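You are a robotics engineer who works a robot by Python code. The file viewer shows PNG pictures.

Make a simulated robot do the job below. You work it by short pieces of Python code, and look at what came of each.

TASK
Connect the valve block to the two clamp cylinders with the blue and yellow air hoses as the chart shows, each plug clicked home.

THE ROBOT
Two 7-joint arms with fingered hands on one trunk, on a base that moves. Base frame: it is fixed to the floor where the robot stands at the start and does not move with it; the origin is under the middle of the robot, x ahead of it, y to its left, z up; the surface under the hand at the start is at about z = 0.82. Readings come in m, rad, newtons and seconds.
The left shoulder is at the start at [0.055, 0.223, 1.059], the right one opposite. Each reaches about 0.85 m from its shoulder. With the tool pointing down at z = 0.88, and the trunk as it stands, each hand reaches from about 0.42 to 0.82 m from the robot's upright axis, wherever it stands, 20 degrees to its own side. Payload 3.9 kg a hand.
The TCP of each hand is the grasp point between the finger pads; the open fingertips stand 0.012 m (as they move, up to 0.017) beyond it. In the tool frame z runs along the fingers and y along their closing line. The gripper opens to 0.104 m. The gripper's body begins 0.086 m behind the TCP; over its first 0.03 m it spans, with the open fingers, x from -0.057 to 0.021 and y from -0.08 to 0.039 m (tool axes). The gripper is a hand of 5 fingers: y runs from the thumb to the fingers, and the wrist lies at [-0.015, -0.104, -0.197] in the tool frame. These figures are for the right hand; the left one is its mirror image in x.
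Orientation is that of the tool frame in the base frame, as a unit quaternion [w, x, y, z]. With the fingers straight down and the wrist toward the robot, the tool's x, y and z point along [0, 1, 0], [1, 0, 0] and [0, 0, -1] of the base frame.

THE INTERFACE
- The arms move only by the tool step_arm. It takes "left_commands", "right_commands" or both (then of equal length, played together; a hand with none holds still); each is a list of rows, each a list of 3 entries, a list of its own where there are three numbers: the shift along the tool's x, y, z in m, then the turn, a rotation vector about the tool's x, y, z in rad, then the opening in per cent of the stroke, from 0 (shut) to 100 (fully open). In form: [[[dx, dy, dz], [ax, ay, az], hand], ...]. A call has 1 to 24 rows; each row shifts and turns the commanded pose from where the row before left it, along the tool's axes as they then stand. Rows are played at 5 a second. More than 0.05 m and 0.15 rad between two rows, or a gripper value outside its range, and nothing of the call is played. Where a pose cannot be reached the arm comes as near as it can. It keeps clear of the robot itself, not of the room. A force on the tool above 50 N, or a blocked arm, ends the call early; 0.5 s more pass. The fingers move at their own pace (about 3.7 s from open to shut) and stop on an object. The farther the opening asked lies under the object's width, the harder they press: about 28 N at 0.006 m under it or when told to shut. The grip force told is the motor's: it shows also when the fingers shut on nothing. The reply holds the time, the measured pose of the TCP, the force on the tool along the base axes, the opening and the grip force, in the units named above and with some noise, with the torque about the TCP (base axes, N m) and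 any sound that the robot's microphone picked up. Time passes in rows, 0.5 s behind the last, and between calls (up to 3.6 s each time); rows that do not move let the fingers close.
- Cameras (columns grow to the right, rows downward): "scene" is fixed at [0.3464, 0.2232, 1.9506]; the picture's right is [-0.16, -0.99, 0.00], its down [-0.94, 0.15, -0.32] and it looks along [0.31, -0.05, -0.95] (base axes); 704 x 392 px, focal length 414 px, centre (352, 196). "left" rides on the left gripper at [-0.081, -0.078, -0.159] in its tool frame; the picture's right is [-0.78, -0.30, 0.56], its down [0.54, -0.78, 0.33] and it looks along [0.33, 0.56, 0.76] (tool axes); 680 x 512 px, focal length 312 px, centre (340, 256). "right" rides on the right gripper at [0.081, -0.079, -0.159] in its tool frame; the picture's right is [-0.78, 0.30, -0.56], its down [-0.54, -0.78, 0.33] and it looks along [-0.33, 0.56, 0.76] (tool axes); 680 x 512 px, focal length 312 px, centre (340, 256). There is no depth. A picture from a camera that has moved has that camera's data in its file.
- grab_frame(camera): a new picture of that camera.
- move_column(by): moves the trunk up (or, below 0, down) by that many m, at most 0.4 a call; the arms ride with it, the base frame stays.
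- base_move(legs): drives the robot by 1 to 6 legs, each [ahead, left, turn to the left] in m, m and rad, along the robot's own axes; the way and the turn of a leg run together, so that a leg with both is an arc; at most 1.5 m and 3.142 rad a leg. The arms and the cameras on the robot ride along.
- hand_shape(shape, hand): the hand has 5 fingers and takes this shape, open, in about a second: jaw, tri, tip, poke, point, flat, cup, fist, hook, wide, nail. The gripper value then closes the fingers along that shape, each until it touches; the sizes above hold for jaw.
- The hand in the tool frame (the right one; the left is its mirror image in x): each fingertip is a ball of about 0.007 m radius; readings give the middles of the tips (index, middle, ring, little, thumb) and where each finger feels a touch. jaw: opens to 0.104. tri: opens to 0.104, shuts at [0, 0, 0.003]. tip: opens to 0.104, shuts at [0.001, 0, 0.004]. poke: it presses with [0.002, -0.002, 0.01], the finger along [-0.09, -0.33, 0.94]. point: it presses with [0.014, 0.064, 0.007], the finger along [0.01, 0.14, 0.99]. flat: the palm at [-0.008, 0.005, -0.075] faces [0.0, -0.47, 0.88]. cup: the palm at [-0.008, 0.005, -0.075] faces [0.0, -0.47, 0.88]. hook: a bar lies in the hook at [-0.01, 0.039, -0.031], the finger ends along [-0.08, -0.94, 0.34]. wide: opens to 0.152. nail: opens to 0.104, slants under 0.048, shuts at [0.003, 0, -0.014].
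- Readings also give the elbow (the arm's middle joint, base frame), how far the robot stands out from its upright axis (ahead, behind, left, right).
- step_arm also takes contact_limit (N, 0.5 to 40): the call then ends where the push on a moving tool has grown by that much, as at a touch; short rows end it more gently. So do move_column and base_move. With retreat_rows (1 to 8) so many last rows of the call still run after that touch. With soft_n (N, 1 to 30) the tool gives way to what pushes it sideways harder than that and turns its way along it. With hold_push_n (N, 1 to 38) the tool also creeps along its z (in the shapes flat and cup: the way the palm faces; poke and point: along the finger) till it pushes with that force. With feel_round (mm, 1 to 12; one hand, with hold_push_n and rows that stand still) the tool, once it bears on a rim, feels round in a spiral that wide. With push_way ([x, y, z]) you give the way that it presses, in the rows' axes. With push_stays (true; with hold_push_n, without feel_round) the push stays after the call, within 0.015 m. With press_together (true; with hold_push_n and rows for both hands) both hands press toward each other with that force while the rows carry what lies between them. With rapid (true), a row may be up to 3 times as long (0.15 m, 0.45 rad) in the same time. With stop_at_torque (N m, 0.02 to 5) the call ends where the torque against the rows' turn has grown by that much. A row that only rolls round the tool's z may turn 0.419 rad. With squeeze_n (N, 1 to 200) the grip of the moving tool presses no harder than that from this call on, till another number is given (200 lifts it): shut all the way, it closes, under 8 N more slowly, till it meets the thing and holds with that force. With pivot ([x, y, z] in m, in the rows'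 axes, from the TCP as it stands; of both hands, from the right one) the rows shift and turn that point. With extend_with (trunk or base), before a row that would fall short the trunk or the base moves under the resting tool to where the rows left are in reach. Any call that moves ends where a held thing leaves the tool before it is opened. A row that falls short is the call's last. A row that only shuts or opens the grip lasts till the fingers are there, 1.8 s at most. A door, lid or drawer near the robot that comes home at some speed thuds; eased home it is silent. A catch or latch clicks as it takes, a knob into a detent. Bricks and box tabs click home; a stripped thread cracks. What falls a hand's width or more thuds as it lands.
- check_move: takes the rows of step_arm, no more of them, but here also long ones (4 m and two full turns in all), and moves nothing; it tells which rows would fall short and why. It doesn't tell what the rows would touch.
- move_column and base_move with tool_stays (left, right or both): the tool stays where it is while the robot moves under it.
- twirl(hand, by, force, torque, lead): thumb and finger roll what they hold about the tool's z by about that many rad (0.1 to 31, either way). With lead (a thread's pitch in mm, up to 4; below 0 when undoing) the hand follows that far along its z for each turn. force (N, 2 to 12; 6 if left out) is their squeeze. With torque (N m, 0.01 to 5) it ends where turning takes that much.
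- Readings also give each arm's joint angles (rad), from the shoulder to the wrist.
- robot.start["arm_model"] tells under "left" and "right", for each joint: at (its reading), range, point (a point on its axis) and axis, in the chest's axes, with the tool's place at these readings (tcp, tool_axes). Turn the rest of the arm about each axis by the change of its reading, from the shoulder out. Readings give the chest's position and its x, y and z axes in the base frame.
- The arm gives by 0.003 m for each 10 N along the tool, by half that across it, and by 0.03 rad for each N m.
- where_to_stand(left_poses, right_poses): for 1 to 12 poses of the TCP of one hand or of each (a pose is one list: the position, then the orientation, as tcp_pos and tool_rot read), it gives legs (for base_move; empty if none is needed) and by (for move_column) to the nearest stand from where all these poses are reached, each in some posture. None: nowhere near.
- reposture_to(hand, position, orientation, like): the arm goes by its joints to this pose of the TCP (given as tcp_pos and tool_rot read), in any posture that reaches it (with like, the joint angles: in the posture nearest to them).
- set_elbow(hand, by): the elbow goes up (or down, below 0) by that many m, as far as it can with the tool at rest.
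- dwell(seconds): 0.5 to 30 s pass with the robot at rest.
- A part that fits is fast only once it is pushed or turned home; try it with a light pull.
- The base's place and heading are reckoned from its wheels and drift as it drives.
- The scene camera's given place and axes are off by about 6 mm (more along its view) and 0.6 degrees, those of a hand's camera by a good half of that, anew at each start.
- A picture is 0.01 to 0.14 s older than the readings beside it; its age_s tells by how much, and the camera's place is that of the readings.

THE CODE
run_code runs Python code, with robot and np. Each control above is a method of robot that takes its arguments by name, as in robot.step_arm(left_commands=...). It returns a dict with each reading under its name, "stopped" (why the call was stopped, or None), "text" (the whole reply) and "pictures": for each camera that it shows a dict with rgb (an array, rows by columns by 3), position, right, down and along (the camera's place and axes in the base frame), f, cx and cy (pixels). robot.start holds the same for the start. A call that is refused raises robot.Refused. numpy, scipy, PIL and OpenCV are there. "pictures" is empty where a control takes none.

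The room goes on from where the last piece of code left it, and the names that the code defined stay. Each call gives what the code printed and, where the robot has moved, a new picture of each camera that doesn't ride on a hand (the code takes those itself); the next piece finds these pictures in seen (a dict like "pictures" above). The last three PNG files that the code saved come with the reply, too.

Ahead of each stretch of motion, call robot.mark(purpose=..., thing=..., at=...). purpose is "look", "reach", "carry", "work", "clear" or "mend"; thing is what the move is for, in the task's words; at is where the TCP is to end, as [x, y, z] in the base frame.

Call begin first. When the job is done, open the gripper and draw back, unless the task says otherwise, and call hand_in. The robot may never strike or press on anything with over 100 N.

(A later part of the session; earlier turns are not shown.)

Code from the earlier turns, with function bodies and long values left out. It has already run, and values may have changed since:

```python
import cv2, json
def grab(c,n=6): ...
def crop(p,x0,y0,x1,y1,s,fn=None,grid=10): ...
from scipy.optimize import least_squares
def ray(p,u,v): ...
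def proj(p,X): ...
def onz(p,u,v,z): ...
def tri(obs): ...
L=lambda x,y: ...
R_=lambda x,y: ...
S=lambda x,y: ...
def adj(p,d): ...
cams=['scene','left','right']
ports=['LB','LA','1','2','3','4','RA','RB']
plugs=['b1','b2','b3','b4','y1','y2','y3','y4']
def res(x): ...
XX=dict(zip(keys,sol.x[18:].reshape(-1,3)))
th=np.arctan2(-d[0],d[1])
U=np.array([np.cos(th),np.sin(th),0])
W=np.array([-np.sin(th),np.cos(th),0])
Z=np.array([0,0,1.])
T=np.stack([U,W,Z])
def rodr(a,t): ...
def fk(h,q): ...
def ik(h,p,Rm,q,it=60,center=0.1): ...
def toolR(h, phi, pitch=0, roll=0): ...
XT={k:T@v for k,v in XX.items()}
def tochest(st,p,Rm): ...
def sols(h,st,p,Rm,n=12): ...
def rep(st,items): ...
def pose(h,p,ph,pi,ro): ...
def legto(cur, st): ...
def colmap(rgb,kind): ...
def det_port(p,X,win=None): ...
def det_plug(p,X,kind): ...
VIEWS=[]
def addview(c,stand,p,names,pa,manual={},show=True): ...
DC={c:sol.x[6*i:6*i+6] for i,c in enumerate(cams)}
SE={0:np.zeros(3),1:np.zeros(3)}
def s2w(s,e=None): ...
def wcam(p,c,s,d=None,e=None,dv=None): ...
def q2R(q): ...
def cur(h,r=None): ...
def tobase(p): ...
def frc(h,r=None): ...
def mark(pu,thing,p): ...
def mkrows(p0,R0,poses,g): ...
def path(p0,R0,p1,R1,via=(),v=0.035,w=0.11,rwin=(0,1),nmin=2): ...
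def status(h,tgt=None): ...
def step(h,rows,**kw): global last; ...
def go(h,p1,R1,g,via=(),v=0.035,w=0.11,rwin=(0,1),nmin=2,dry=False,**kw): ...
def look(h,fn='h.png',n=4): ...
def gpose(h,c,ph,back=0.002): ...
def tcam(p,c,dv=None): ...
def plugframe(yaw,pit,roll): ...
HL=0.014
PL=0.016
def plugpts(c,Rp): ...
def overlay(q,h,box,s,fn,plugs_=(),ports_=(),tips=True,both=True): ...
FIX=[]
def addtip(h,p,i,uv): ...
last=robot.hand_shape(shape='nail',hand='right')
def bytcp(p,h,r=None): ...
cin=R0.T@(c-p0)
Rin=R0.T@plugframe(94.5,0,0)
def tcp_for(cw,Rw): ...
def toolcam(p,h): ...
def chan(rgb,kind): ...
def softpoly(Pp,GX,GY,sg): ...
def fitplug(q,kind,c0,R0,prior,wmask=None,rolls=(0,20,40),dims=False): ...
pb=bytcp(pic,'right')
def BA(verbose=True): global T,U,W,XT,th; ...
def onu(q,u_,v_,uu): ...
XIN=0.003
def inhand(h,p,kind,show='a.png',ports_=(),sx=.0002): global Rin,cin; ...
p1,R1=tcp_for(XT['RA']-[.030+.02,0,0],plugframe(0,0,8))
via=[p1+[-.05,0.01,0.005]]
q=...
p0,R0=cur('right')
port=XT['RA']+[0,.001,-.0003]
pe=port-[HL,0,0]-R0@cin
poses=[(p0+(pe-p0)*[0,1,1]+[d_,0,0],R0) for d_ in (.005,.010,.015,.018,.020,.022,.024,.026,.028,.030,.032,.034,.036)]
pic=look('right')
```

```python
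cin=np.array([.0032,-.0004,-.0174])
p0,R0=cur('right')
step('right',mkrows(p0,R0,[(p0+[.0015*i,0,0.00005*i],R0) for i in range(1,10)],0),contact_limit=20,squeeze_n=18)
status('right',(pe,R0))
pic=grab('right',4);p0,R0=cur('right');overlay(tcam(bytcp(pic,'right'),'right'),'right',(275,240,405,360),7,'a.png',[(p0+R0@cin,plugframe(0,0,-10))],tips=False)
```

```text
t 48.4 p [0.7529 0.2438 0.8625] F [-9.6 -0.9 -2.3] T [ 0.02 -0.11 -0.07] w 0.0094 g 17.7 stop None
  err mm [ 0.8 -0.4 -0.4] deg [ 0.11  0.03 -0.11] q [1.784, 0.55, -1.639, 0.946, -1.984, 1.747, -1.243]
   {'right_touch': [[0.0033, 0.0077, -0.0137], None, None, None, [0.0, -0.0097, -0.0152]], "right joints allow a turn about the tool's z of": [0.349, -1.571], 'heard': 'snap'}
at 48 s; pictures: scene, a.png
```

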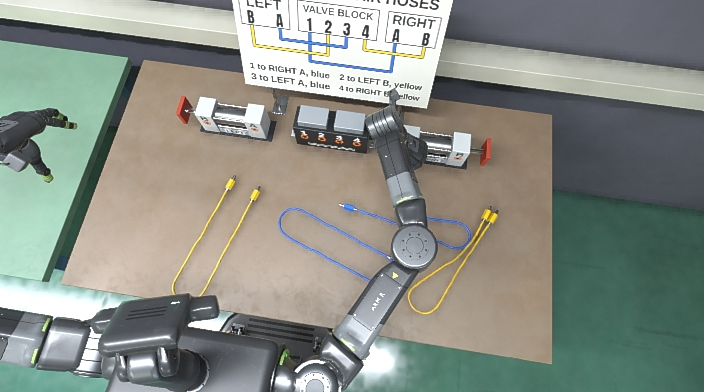

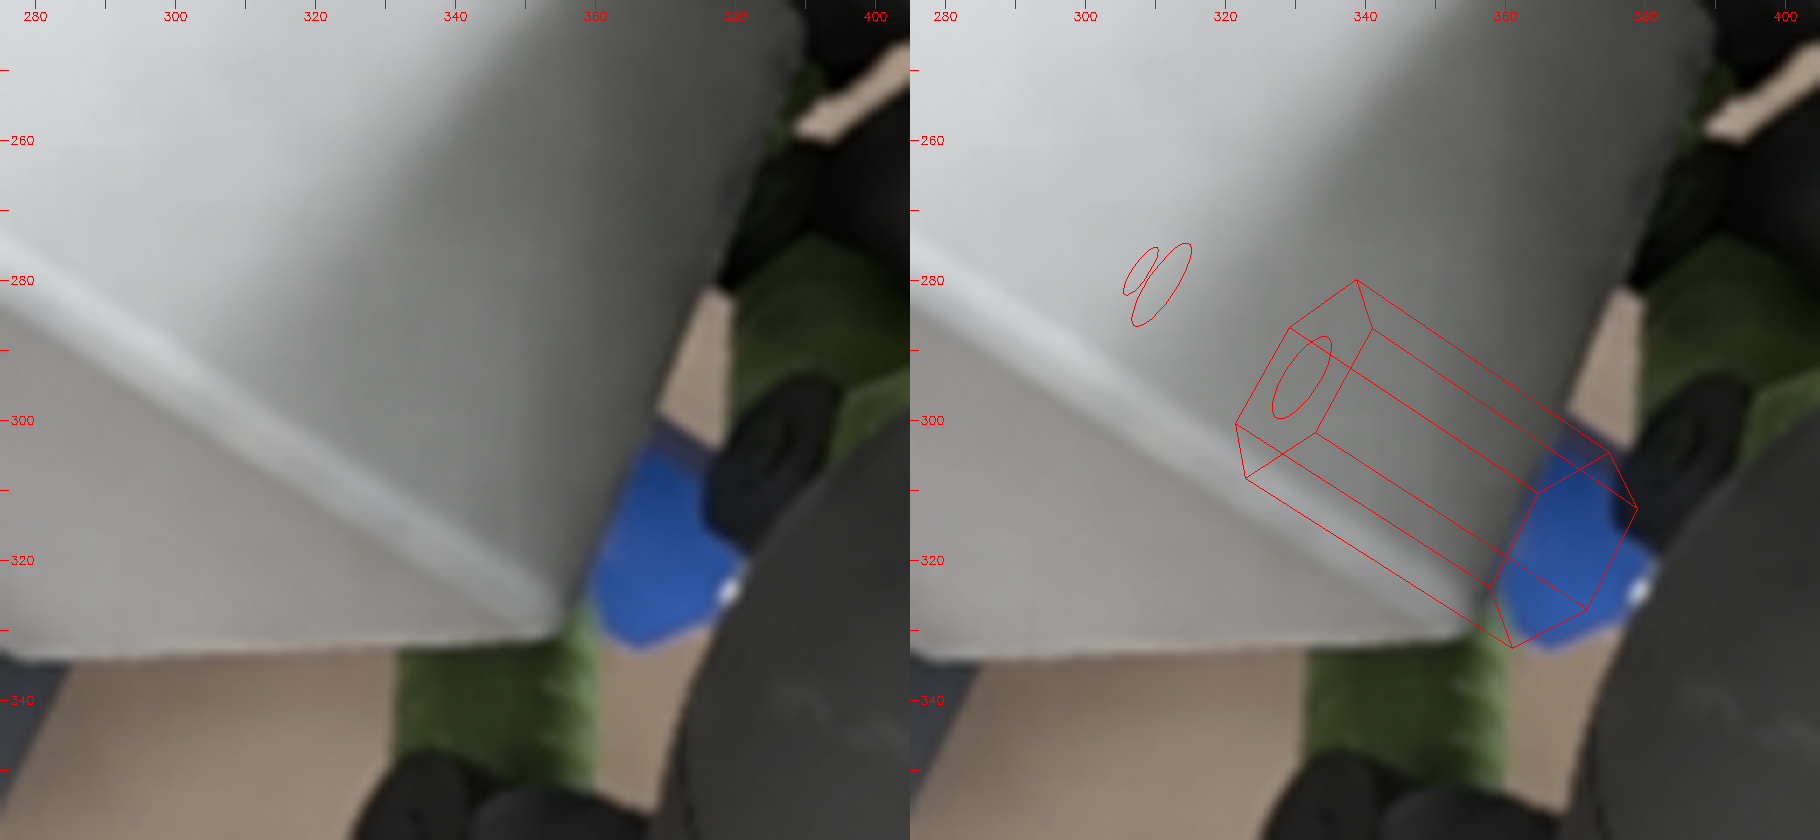

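```python
mark('work','light pull on the blue plug in RIGHT A',pe)
p0,R0=cur('right')
step('right',mkrows(p0,R0,[(p0-[d_,0,0],R0) for d_ in (.002,.004,.0055,.0065,.0065,.0065)],0))
status('right',(pe,R0))
pic=grab('right',4);p0,R0=cur('right');overlay(tcam(bytcp(pic,'right'),'right'),'right',(275,240,405,360),7,'a.png',[(port-[.0155,0,0],plugframe(0,0,-10))],tips=False)
```

```text
t 49.7 p [0.7497 0.2438 0.863 ] F [ 1.1  0.7 -1.4] T [0.06 0.05 0.05] w 0.0094 g 18.2 stop None
  err mm [-2.4 -0.4  0.1] deg [-0.11 -0.04  0.23] q [1.787, 0.569, -1.637, 0.984, -1.984, 1.754, -1.229]
   {'left_mean force': [-0.54, 0.27, -0.13], 'right_mean force': [0.96, -0.62, -2.01], 'right_touch': [[0.0046, 0.0071, -0.0135], None, None, None, [0.0035, -0.0086, -0.0147]], "right joints allow a turn about the tool's z of": [0.524, -1.745]}
at 50 s; pictures: scene, a.png
```

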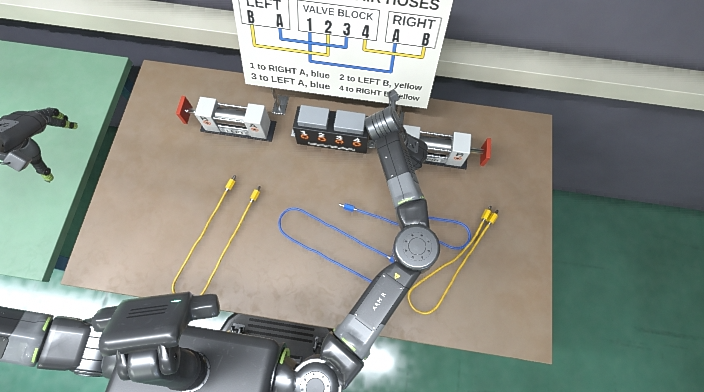

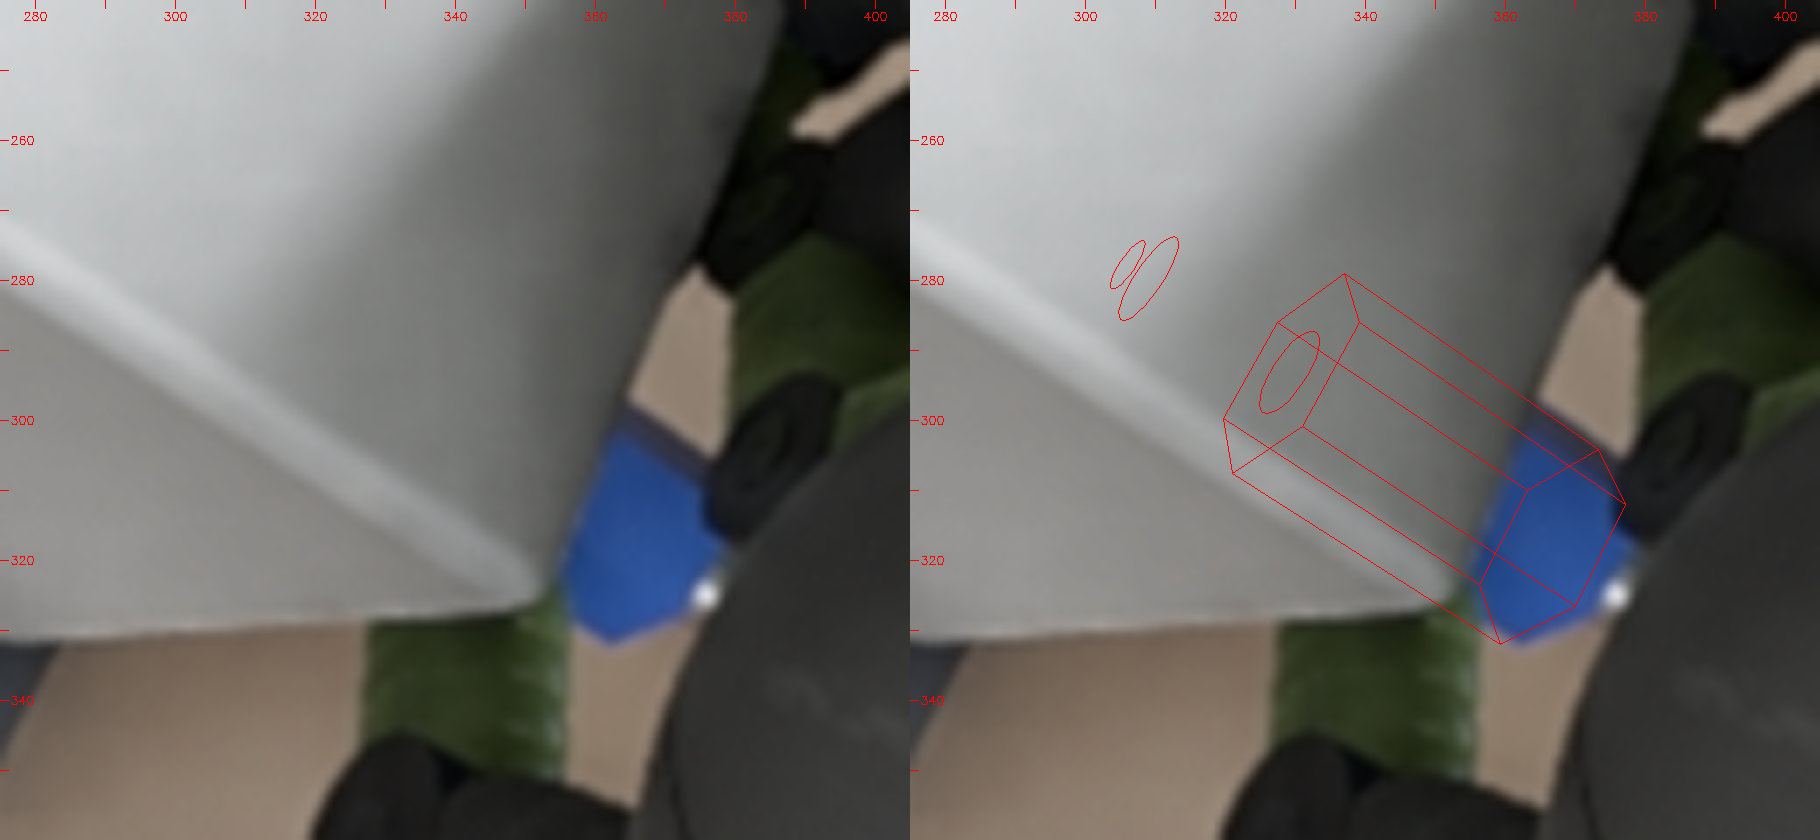

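```python
p0,R0=cur('right')
step('right',mkrows(p0,R0,[(p0-[d_,0,0],R0) for d_ in (.002,.0035)],0))
status('right',(pe,R0))
pic=grab('right',4);p0,R0=cur('right');overlay(tcam(bytcp(pic,'right'),'right'),'right',(325,280,405,350),7,'a.png',[(port-[.0155,0,0],plugframe(0,0,-10))],tips=False)
ps=grab('scene',4);qs=tcam(ps,'scene');crop(ps,260,150,520,330,6,'b.png')
uv,_=det_plug(qs,onz(qs,347,207,.83),'b');print(uv,onz(qs,*uv,.83))
```

```text
t 50.5 p [0.748  0.2452 0.8617] F [ 7.6 -0.9 -2.8] T [0.06 0.13 0.07] w 0.0094 g 18.1 stop None
  err mm [-4.1  1.  -1.2] deg [0. 0. 0.] q [1.789, 0.578, -1.637, 1.005, -1.983, 1.759, -1.22]
   {'right_touch': [[0.0039, 0.0067, -0.0157], None, None, None, [0.0046, -0.0093, -0.0155]], "right joints allow a turn about the tool's z of": [0.524, -1.745]}
[349.011  207.7006] [0.5951 0.3821 0.83  ]
at 51 s; pictures: scene, a.png, b.png
```

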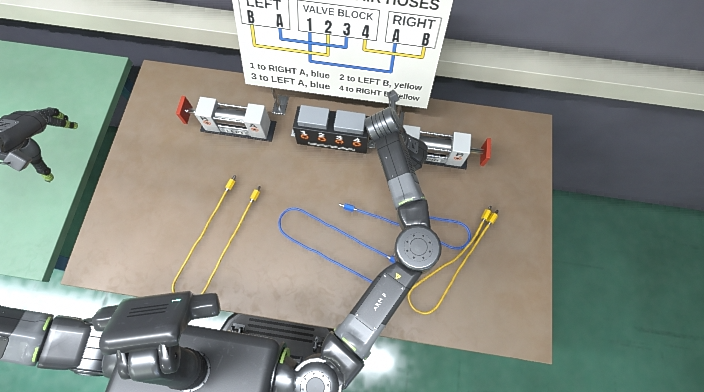

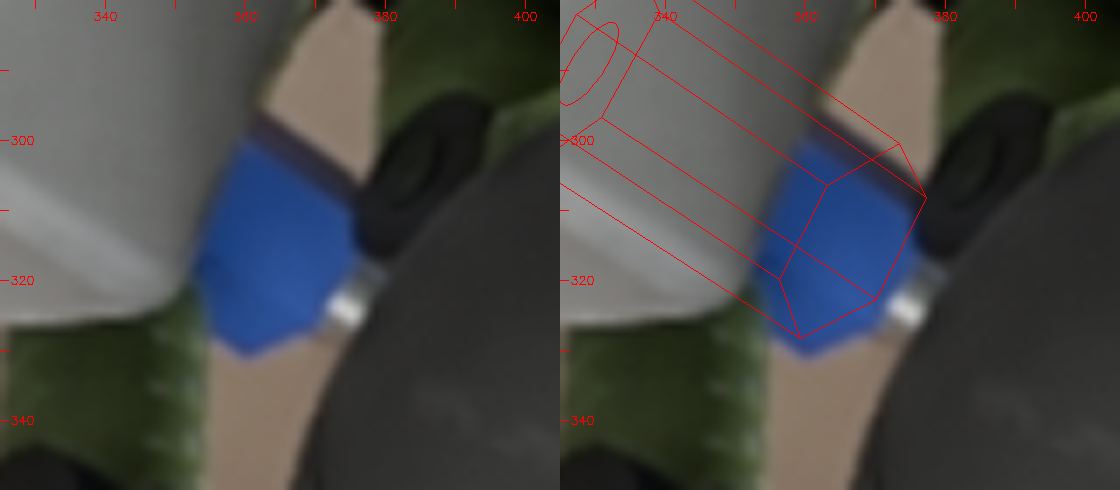

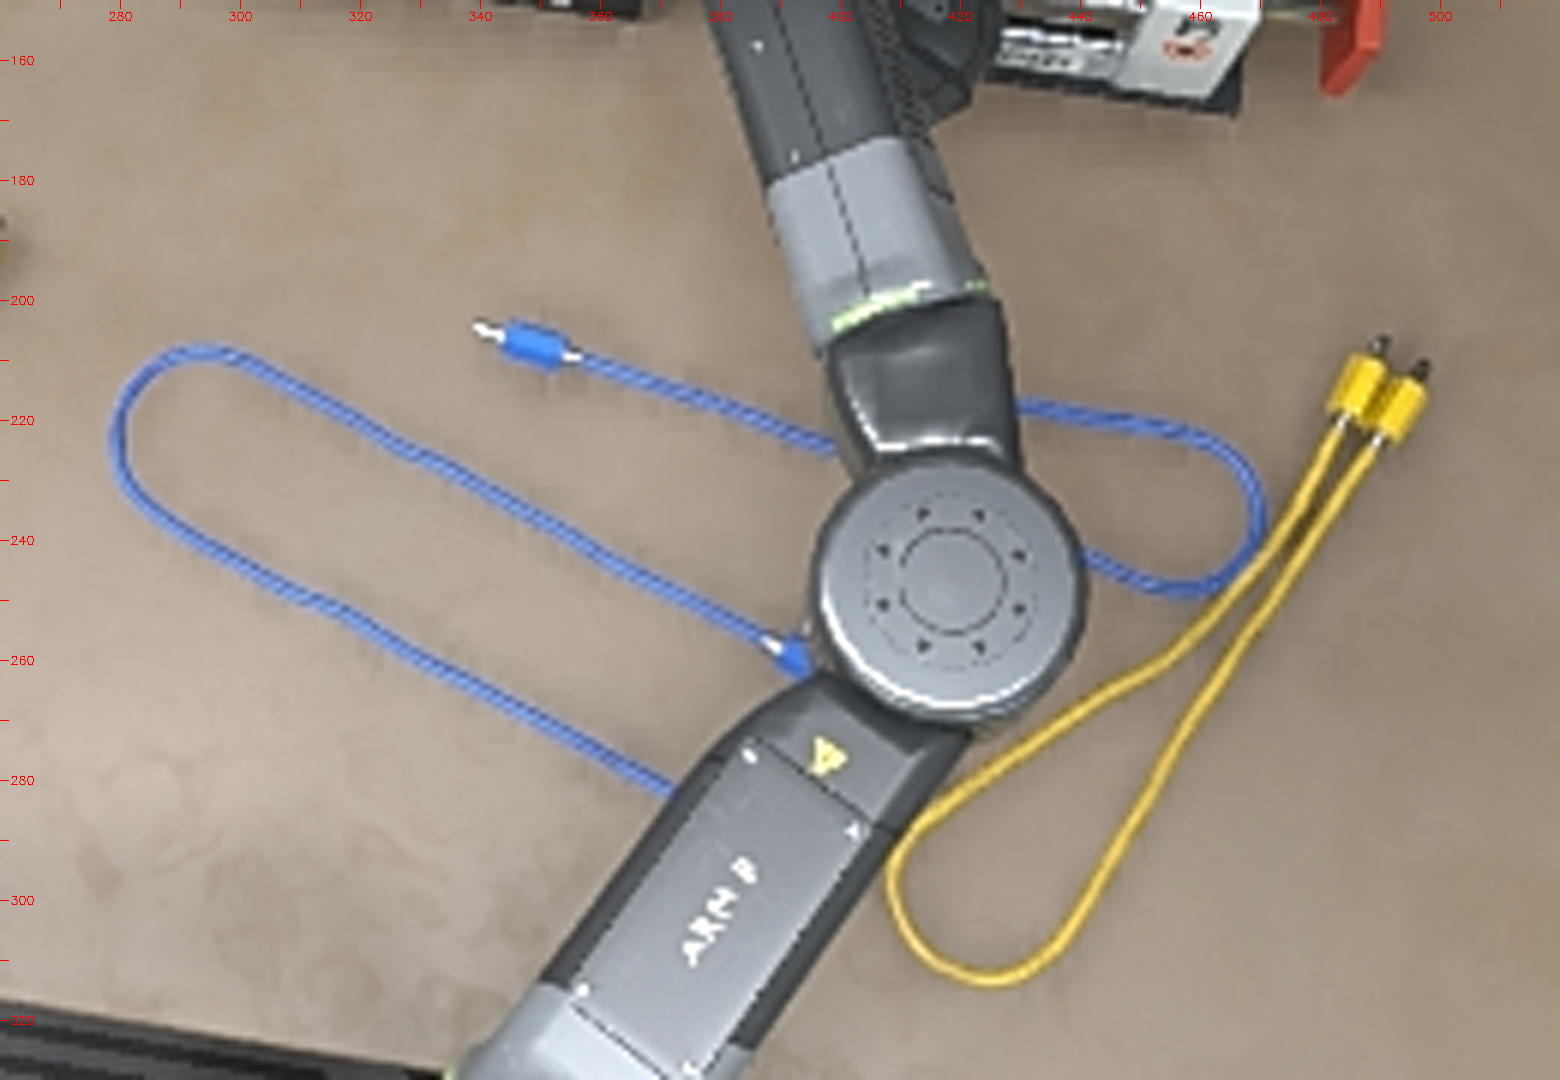

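```python
ZP=0.830;PITCH=8;BACK=0.003
def hd(ph): return np.array([np.cos(np.radians(ph)),np.sin(np.radians(ph)),0])
def npose(h,c,ph,up=0):
    s=1 if h=='right' else -1;Rm=toolR(h,ph,PITCH,-1)
    return np.array([c[0],c[1],0.8303+up])-BACK*hd(ph)-Rm@[s*.003,-.0008,-.0166],Rm
def release(h,thing,g=30):
    p0,R0=cur(h);mark('clear',thing,p0+[-.01,0,.04])
    step(h,[[[0,0,0],[0,0,0],g]]);status(h)
def ontable(h,p,kind,c,ph,show='a.png'):
    s=1 if h=='right' else -1;q=tcam(bytcp(p,h),h);qt=toolcam(p,h)
    wm=np.ones(p['rgb'].shape[:2],np.float32);cv2.circle(wm,tuple(int(round(v)) for v in proj(qt,np.array([s*.002,-.0228,-.0145]))),19,0,-1)
    uv,_=det_plug(q,np.array(c),kind);c0=onz(q,*uv,ZP)
    c1,Rp,so=fitplug(q,kind,c0,plugframe(ph,0,0),lambda x,c,Rp:[x[2]/.01,x[4]/.05,x[5]/1],wm,rolls=(0,))
    print('plug',c1,'moved',np.round(1000*(c1-c),1),'yaw',round(ph+so.x[3],1),'roll',round(so.x[5],1),'cost',round(so.cost))
    u_,v_=proj(q,c1).astype(int);overlay(q,h,(u_-60,v_-50,u_+60,v_+50),7,show,[(c1,Rp)],tips=False)
    return c1,ph+so.x[3]
c=onz(qs,*uv,ZP);ph=np.degrees(np.arctan2(*(onz(qs,339,204.7,ZP)-onz(qs,357,210,ZP))[[1,0]]));print(c,ph)
release('right','blue plug in RIGHT A')
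p0,R0=cur('right');p1,R1=npose('right',c,ph,.03)
mark('reach','second plug of the blue air hose from RIGHT A',npose('right',c,ph)[0])
go('right',p1,R1,28,via=[p0+[-.008,0,.06],p0+[-.06,.03,.06],p1+[0,0,.05]],rwin=(.15,.95))
pic=look('right');c,ph=ontable('right',pic,'b',c,ph)
```

```text
[0.5951 0.3821 0.83  ] 81.75296507953732
t 53.5 p [0.7498 0.2449 0.8647] F [-0.1  0.1  1.4] T [0.03 0.04 0.  ] w 0.0315 g 0.1 stop None
   {'left_mean force': [-0.03, 0.03, 0.14], 'right_mean force': [0.2, -0.37, 0.15], 'right_touch': [None, [-0.0091, 0.002, -0.0242], None, None, None], "right joints allow a turn about the tool's z of": [0.524, -1.745]}
t 57.1 p [0.5916 0.377  0.8418] F [ 0.5  0.3 -0.3] T [-0.03 -0.03 -0.01] w 0.0293 g 0.0 stop None
  err mm [-4.1 -1.4 -1.7] deg [ 0.11 -0.41  0.3 ] q [1.723, 1.119, -1.658, 2.215, -2.262, 1.194, -1.71]
   {"right joints allow a turn about the tool's z of": [5.236, -0.698]}
plug [0.5953 0.3832 0.83  ] moved [ 0.2  1.1 -0. ] yaw 80.6 roll 0.9 cost 881
at 57 s; pictures: scene, h.png, a.png
```

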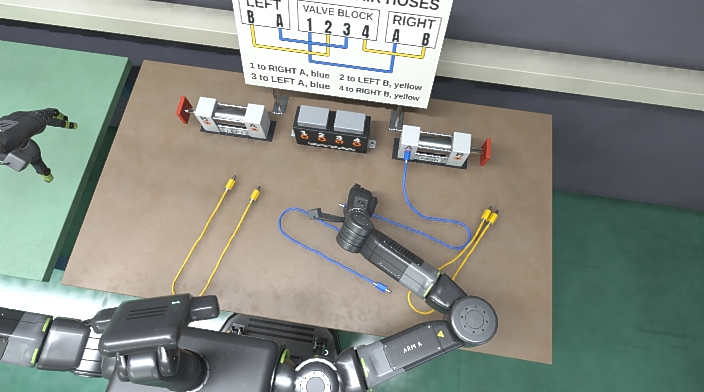

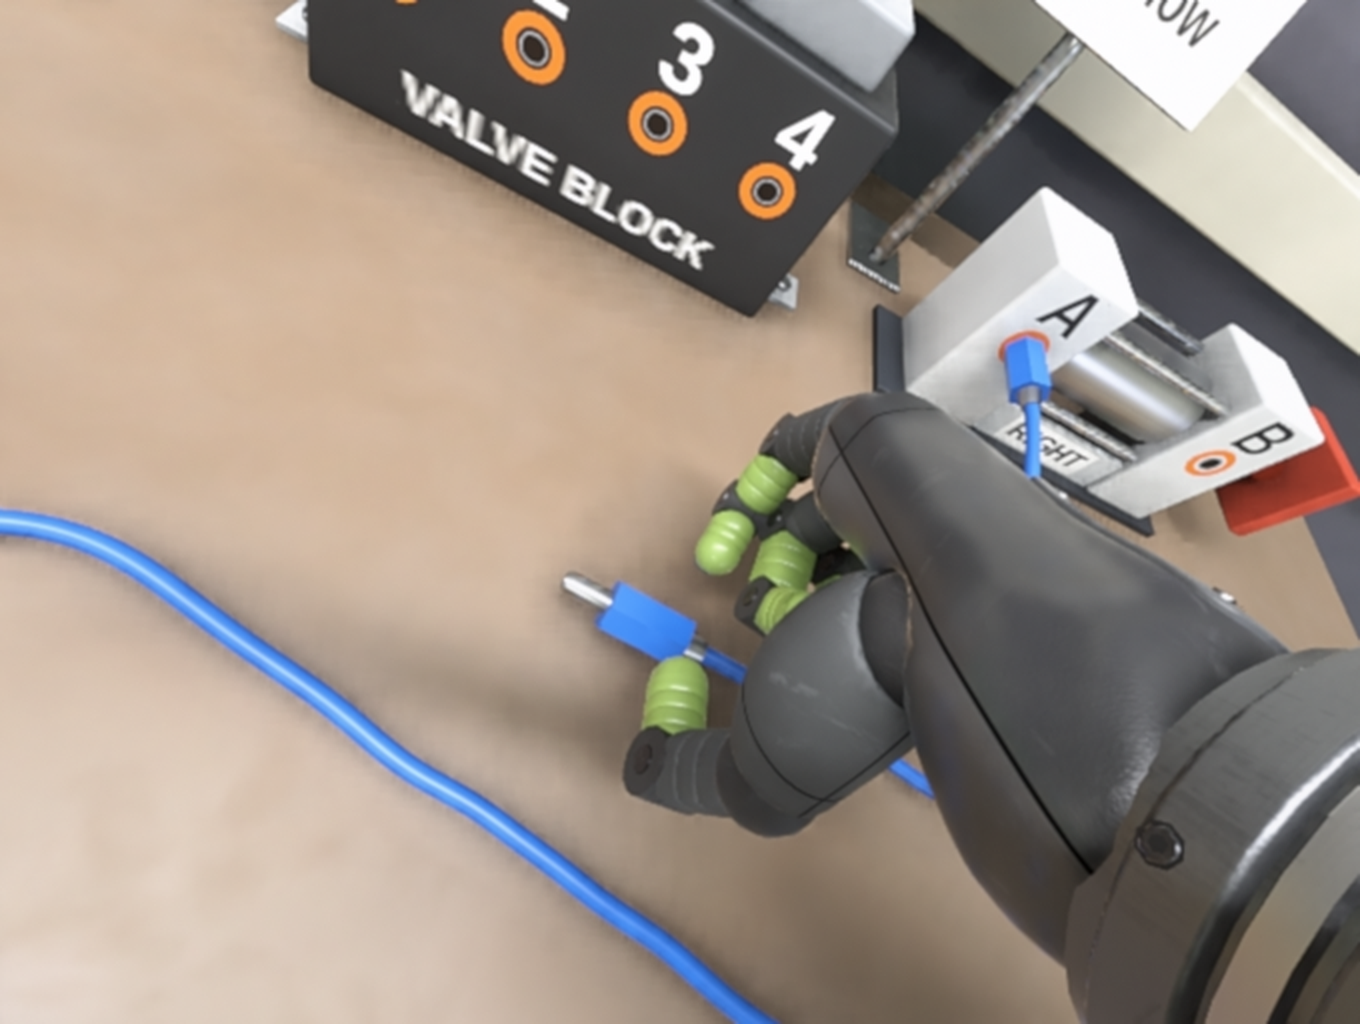

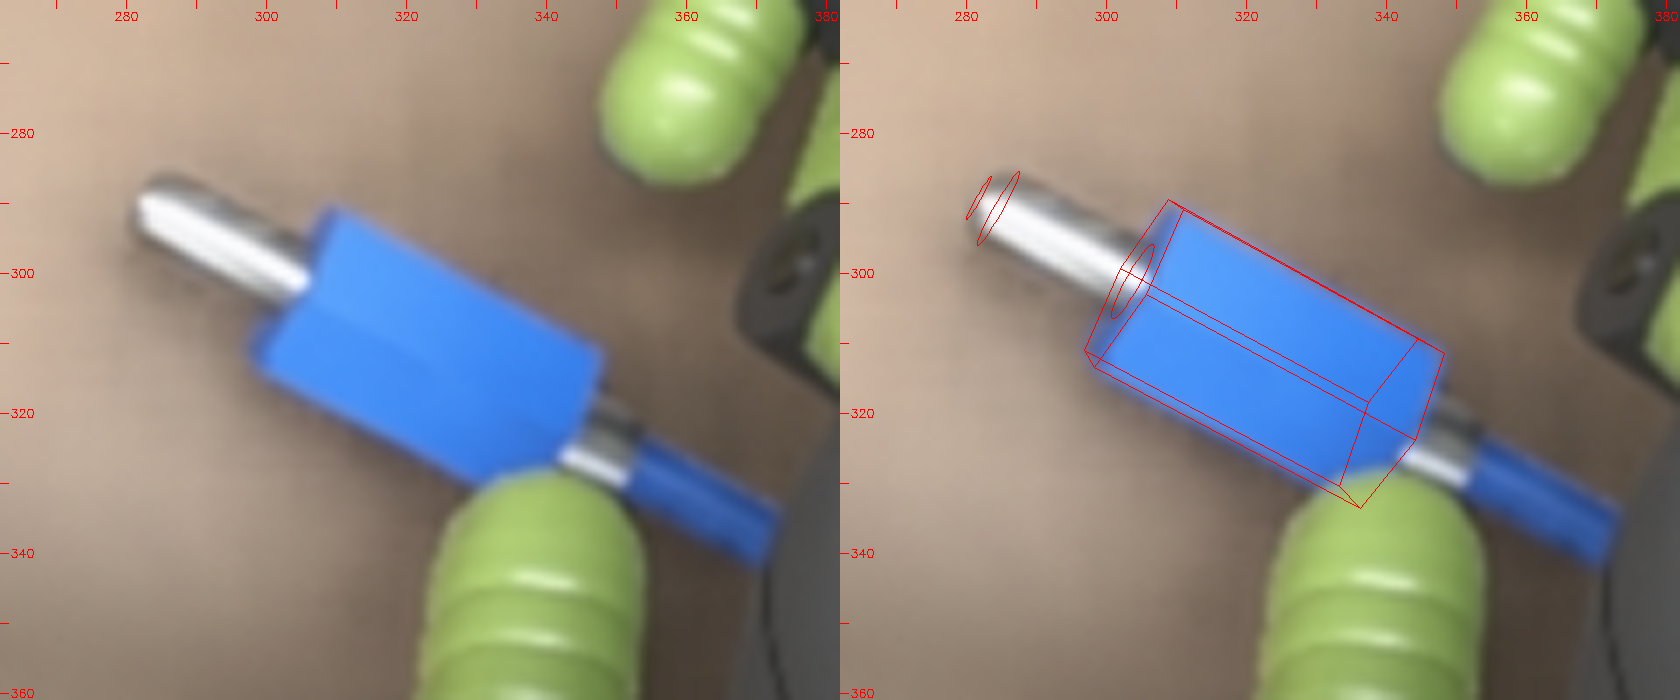

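```python
pb=bytcp(pic,'right');addview('right',1,pb,['2','3','4','RB'],wcam(pb,'right',1))
PITCH=6
def pick(h,c,ph,kind,g=28):
    global cin,Rin,XIN,pic
    s=1 if h=='right' else -1
    p1,R1=npose(h,c,ph,.003)
    go(h,p1,R1,g,via=[p1+[0,0,.018]],v=.012)
    p0,R0=cur(h);e=R0.T@((p1-p0)*[1,1,0]);e=e*0.7 if np.linalg.norm(e)>.001 else e*0
    step(h,[[list(e),[0,0,0],g]]+[[[0,0,0],[0,0,0],g]]*3,hold_push_n=3.5);status(h)
    step(h,[[[0,0,0],[0,0,0],0]],hold_push_n=3.5,squeeze_n=5);status(h,npose(h,c,ph));print(np.array(last[h+'_fingertips'])[[0,4]])
    p0,R0=cur(h);ci=R0.T@(c-p0);XIN=s*ci[0];print('expected',ci)
    pic=grab(h,4);inhand(h,pic,kind)
pick('right',c,ph,'b')
```

```text
2 none
right 3 [328.8  62.2] [-1.2 -1.4] 1.24
right 4 [383.5  95.8] [-0.9 -1.2] 1.24
right RB [605.  231.7] [ 0.9 -1.1] 1.18
t 58.3 p [0.5957 0.3791 0.8165] F [-0.   0.1 -0.4] T [-0.03 -0.02  0.  ] w 0.0293 g 0.0 stop None
  err mm [0.  0.3 0. ] deg [ 0.17  0.1  -0.03] q [1.679, 1.068, -1.684, 2.185, -2.328, 1.223, -1.663]
   {"right joints allow a turn about the tool's z of": [5.236, -0.873]}
t 59.3 p [0.5964 0.3792 0.814 ] F [0.6 0.2 2.5] T [-0.01 -0.03  0.03] w 0.0296 g 0.1 stop None
   {'left_mean force': [-0.14, 0.02, -0.02], 'right_mean force': [0.21, -0.16, 0.36], 'right_touch': [None, [-0.007, 0.0036, -0.0228], None, None, [-0.0039, -0.0248, -0.0077]], "right joints allow a turn about the tool's z of": [5.236, -0.873]}
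t 60.9 p [0.5954 0.3792 0.8124] F [-0.4 -1.   3.9] T [-0.01 -0.    0.01] w 0.0129 g 5.6 stop None
  err mm [-0.3  0.4 -1.1] deg [ 0.1   0.01 -0.03] q [1.667, 1.063, -1.688, 2.18, -2.344, 1.218, -1.656]
   {'right_touch': [[0.0033, 0.0089, -0.013], None, None, None, [0.0025, -0.0124, -0.0126]], "right joints allow a turn about the tool's z of": [5.236, -0.873]}
[[ 0.0037  0.0132 -0.0125]
 [ 0.0032 -0.0157 -0.0148]]
expected [ 0.0058 -0.0004 -0.0171]
cin [ 0.005  -0.0009 -0.0162] yaw,pitch,roll in hand [ 0.6 -8.  60.1] cost 300
  centre [0.5947 0.3827 0.829 ] tip [0.5994 0.4123 0.828 ] yaw,pitch [81.1 -1.9]
at 61 s; pictures: scene, a.png
```

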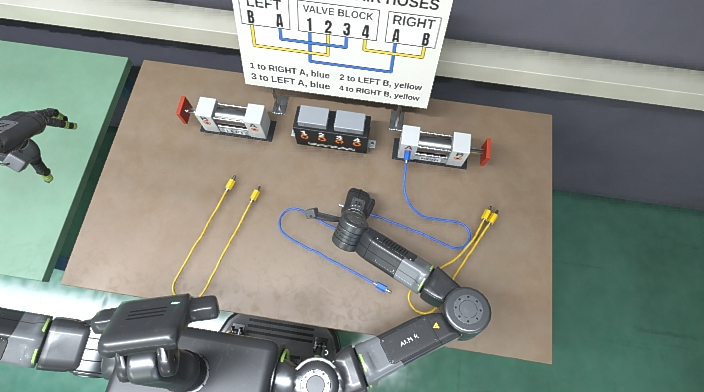

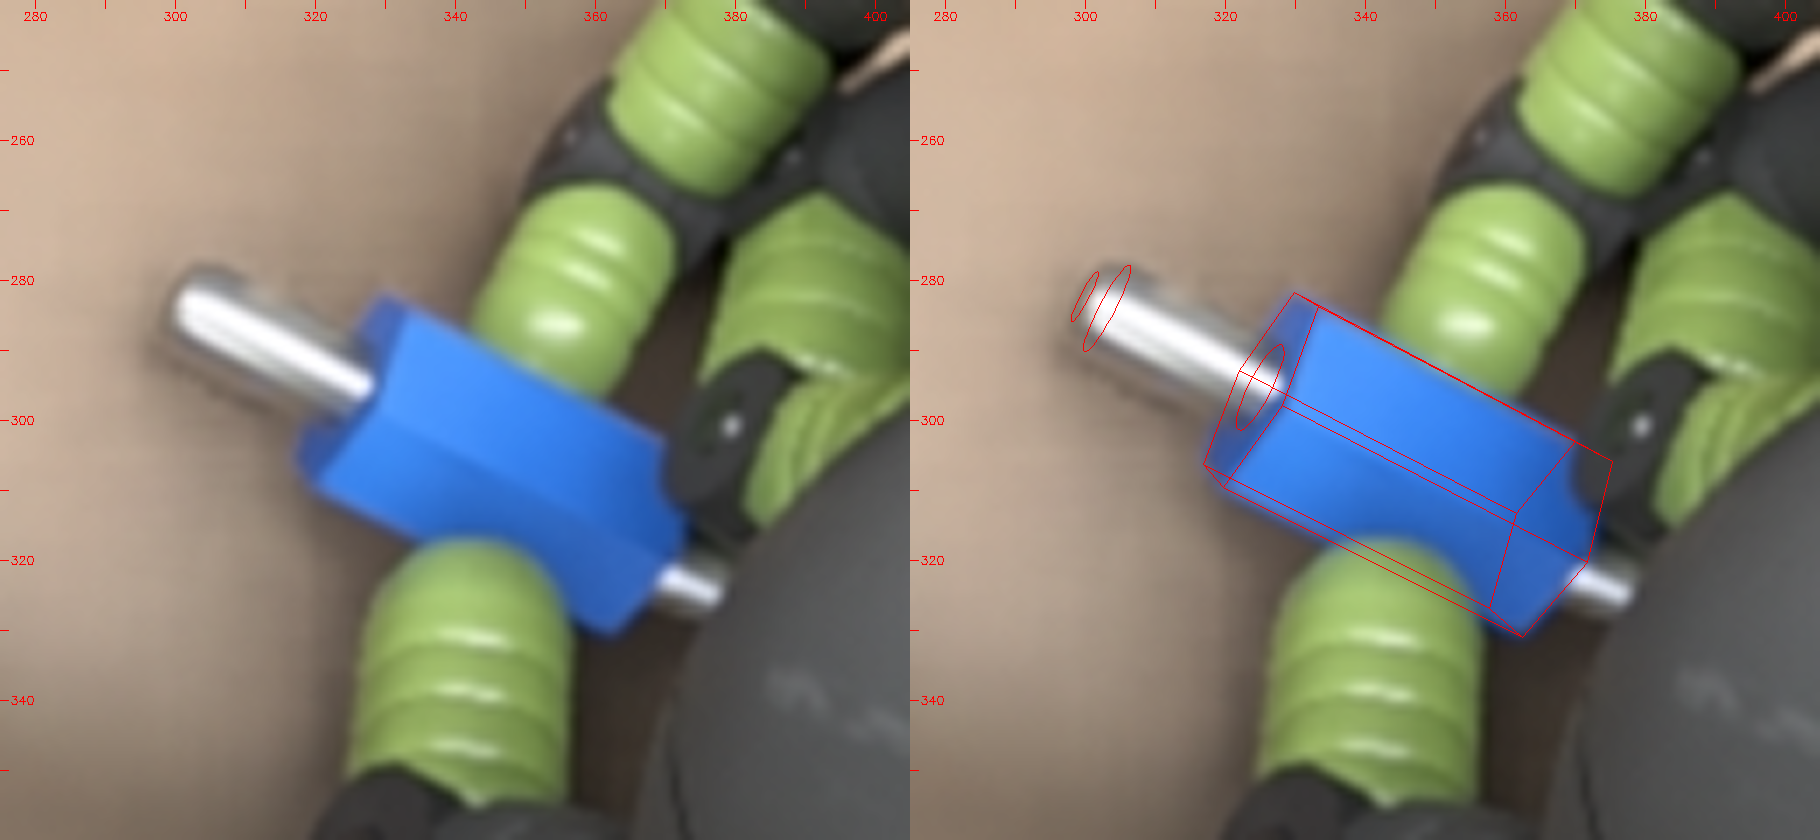

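```python
def carry(h,port,roll,kind,thing,via=None,gap=.018,rwin=(.1,.85),v=.028,w=.11):
    global pic
    s=1 if h=='right' else -1
    p0,R0=cur(h);p1,R1=tcp_for(XT[port]-[HL+PL+gap,0,0],plugframe(0,-1.5,s*roll))
    vv=[p0+[0,0,.03]]+([p0+[0,0,.06]] if via is None else [np.array(x) for x in via])+[p1+[-.04,0,0.003]]
    poses=[(p0+[0,0,.005],R0)]+path(p0+[0,0,.005],R0,p1,R1,vv,v,w,rwin)
    rows=mkrows(p0,R0,poses,0);ck=robot.check_move(**{h+'_commands':rows[:24]})['text'].split('\n')[0];print(len(rows),ck)
    if 'every row' not in ck or len(rows)>24: return False
    mark('carry',thing,p1);step(h,rows,squeeze_n=14);status(h,(p1,R1))
    pic=look(h);inhand(h,pic,kind,ports_=[XT[port]]);print('port',XT[port]);return True
BA()
carry('right','1',22,'b','blue air hose plug to valve port 1')
```

```text
cost 27.96431649970981 350 th -18.533203716244675
{'scene': array([-0.0004, -0.0006,  0.0055,  0.    ,  0.0021,  0.0043]), 'left': array([ 0.0012, -0.0024, -0.0065, -0.0003,  0.0046, -0.0007]), 'right': array([ 0.0004, -0.0002, -0.0012,  0.0054, -0.0039,  0.0065])}
{0: array([0., 0., 0.]), 1: array([0.009 , 0.0075, 0.0056])}
{'LB': array([0.7694, 0.8233, 0.8808]), 'LA': array([0.7694, 0.683 , 0.8809]), '1': array([0.7693, 0.5377, 0.8807]), '2': array([0.7693, 0.4875, 0.8806]), '3': array([0.7693, 0.4373, 0.8807]), '4': array([0.7693, 0.3873, 0.8807]), 'RA': array([0.7695, 0.2418, 0.8807]), 'RB': array([0.7694, 0.1013, 0.8809])}
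plug [0.6659 0.4601 0.83  ] dv [ 0.0005  0.0002  0.0006 -0.0007 -0.0006  0.0015]
19 every row is in reach
t 65.1 p [0.7177 0.5432 0.8631] F [-0.8  0.1 -1. ] T [-0.01 -0.01  0.07] w 0.0095 g 13.5 stop None
  err mm [-0.4  0.  -1.8] deg [-0.1   0.14 -0.25] q [1.784, 0.183, -1.587, 1.112, -1.744, 1.754, -0.586]
   {'right_touch': [[0.0033, 0.0081, -0.0144], None, None, None, [0.0024, -0.0079, -0.0147]], "right joints allow a turn about the tool's z of": [0.873, -2.094]}
cin [ 0.0062 -0.0001 -0.0186] yaw,pitch,roll in hand [  2.5   0.  -12.4] cost 248
  centre [0.7218 0.5361 0.8809] tip [0.7516 0.5354 0.8843] yaw,pitch [-1.4  6.5]
port [0.7693 0.5377 0.8807]
at 68 s; pictures: scene, h.png, a.png
```

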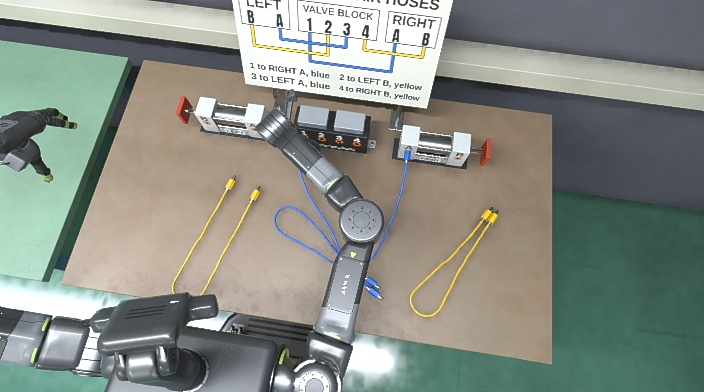

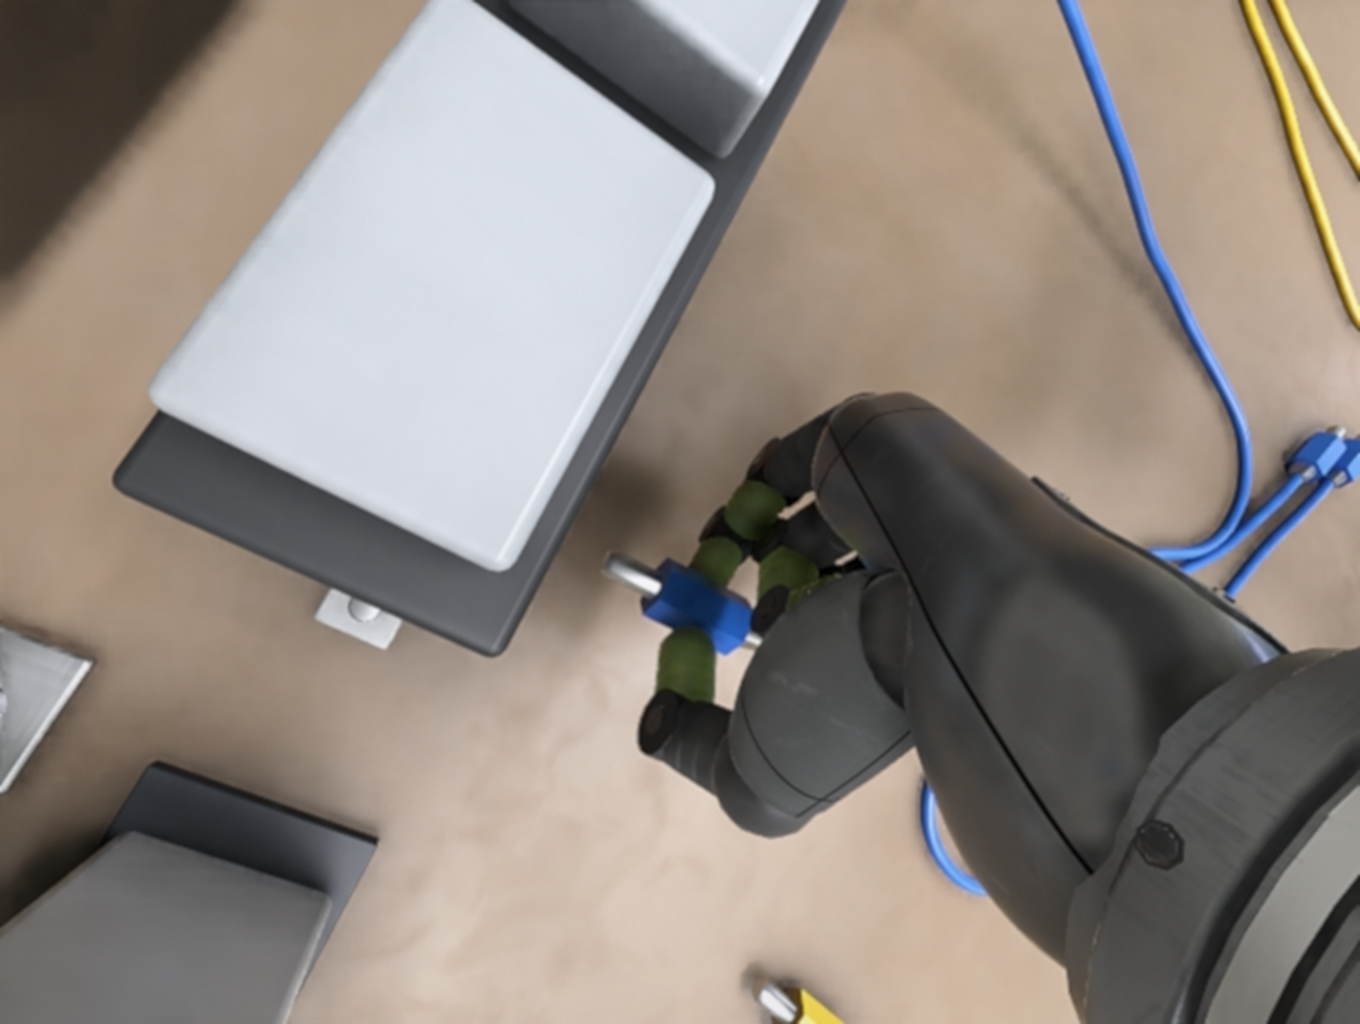

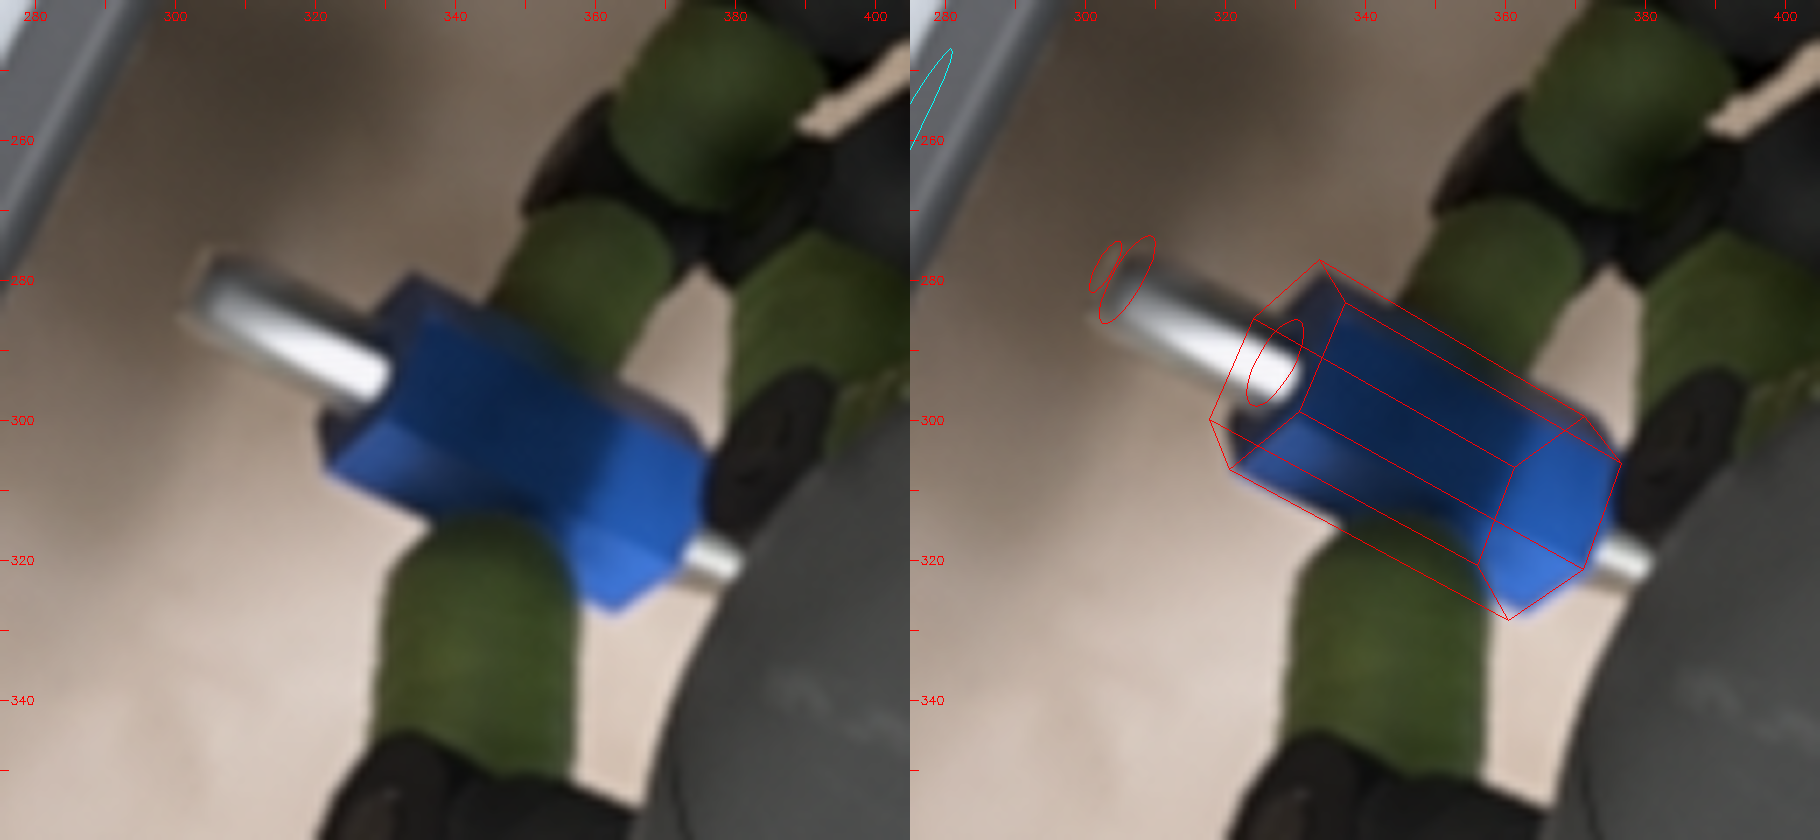

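```python
def inhand_m(h,p,pts,show='a.png',roll0=-15):
    global cin,Rin
    s=1 if h=='right' else -1;q=toolcam(p,h);Rn=np.diag([s,-s,-1.])
    idx=dict(D=0,C=1,B=2,A=3,F=4,E=5) if s==1 else dict(D=3,C=2,B=1,A=0,F=5,E=4)
    def res(x):
        c=x[:3]*1e-3;Rp=Rn@plugframe(*x[3:]);f,b=plugpts(c,Rp);r=[]
        for k,uv in pts.items():
            X=c+Rp[:,0]*(HL+PL) if k=='tip' else (f if k.isupper() else b)[idx[k.upper()]]
            r+=list((proj(q,X)-uv)/.5)
        return r+[(c[1]+.0008)/.0007,(c[0]-s*XIN)/.001,(c[2]+.0168)/.001]
    so=least_squares(res,[s*XIN*1e3,-1,-17,0,-4,s*roll0]);cin=so.x[:3]*1e-3;Rin=Rn@plugframe(*so.x[3:])
    print('cin',cin,'ypr',np.round(so.x[3:],1),'sd',np.round(np.sqrt(np.diag(np.linalg.inv(so.jac.T@so.jac))),1),'cost',round(so.cost,1))
    p0,R0=cur(h);ax=R0@Rin[:,0];print('  centre',p0+R0@cin,'tip',p0+R0@cin+ax*(HL+PL),'yaw,pitch',np.round(np.degrees([np.arctan2(ax[1],ax[0]),np.arcsin(ax[2])]),1))
    if show: overlay(tcam(bytcp(p,h),h),h,(290,260,390,340),7,show,[(p0+R0@cin,R0@Rin)],tips=False,both=False)
    Rin=Rn@plugframe(so.x[3],so.x[4],0)
inhand_m('right',pic,dict(A=(334.2,278.6),B=(336.5,285.2),C=(330.6,299.6),D=(321.3,307.3),E=(320,300.3),a=(372.5,299),b=(376.3,305.8),c=(372.3,320.7),d=(362.6,328),tip=(303.3,280)))
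for q in (tcam(bytcp(pic,'right'),'right'),tcam(pic,'right')):
    print([np.round(1000*(onz(q,u_/2,v_/2,XT['1'][2]+zz)-XT['1']),1) for u_,v_,zz in [(499,661,.043),(110,484,.043),(506,574,.071),(718,180,.071),(724,160,.043)]])
```

```text
cin [ 0.0047  0.0011 -0.0169] ypr [  3.3  -2.9 -14.4] sd [0.3 0.3 0.6 0.5 0.8 0.9] cost 12.5
  centre [0.7204 0.5357 0.8788] tip [0.7503 0.5359 0.8809] yaw,pitch [0.4 4.1]
[array([-1.1, 28.6, 43. ]), array([67.5, 28.1, 43. ]), array([ 7.1, 13.8, 71. ]), array([  7.2, -62.7,  71. ]), array([  6.4, -90.5,  43. ])]
[array([ 0.1, 28.6, 43. ]), array([68. , 28.3, 43. ]), array([ 8.2, 14. , 71. ]), array([  8.3, -61.6,  71. ]), array([  7.7, -89.2,  43. ])]
at 68 s; pictures: a.png
```

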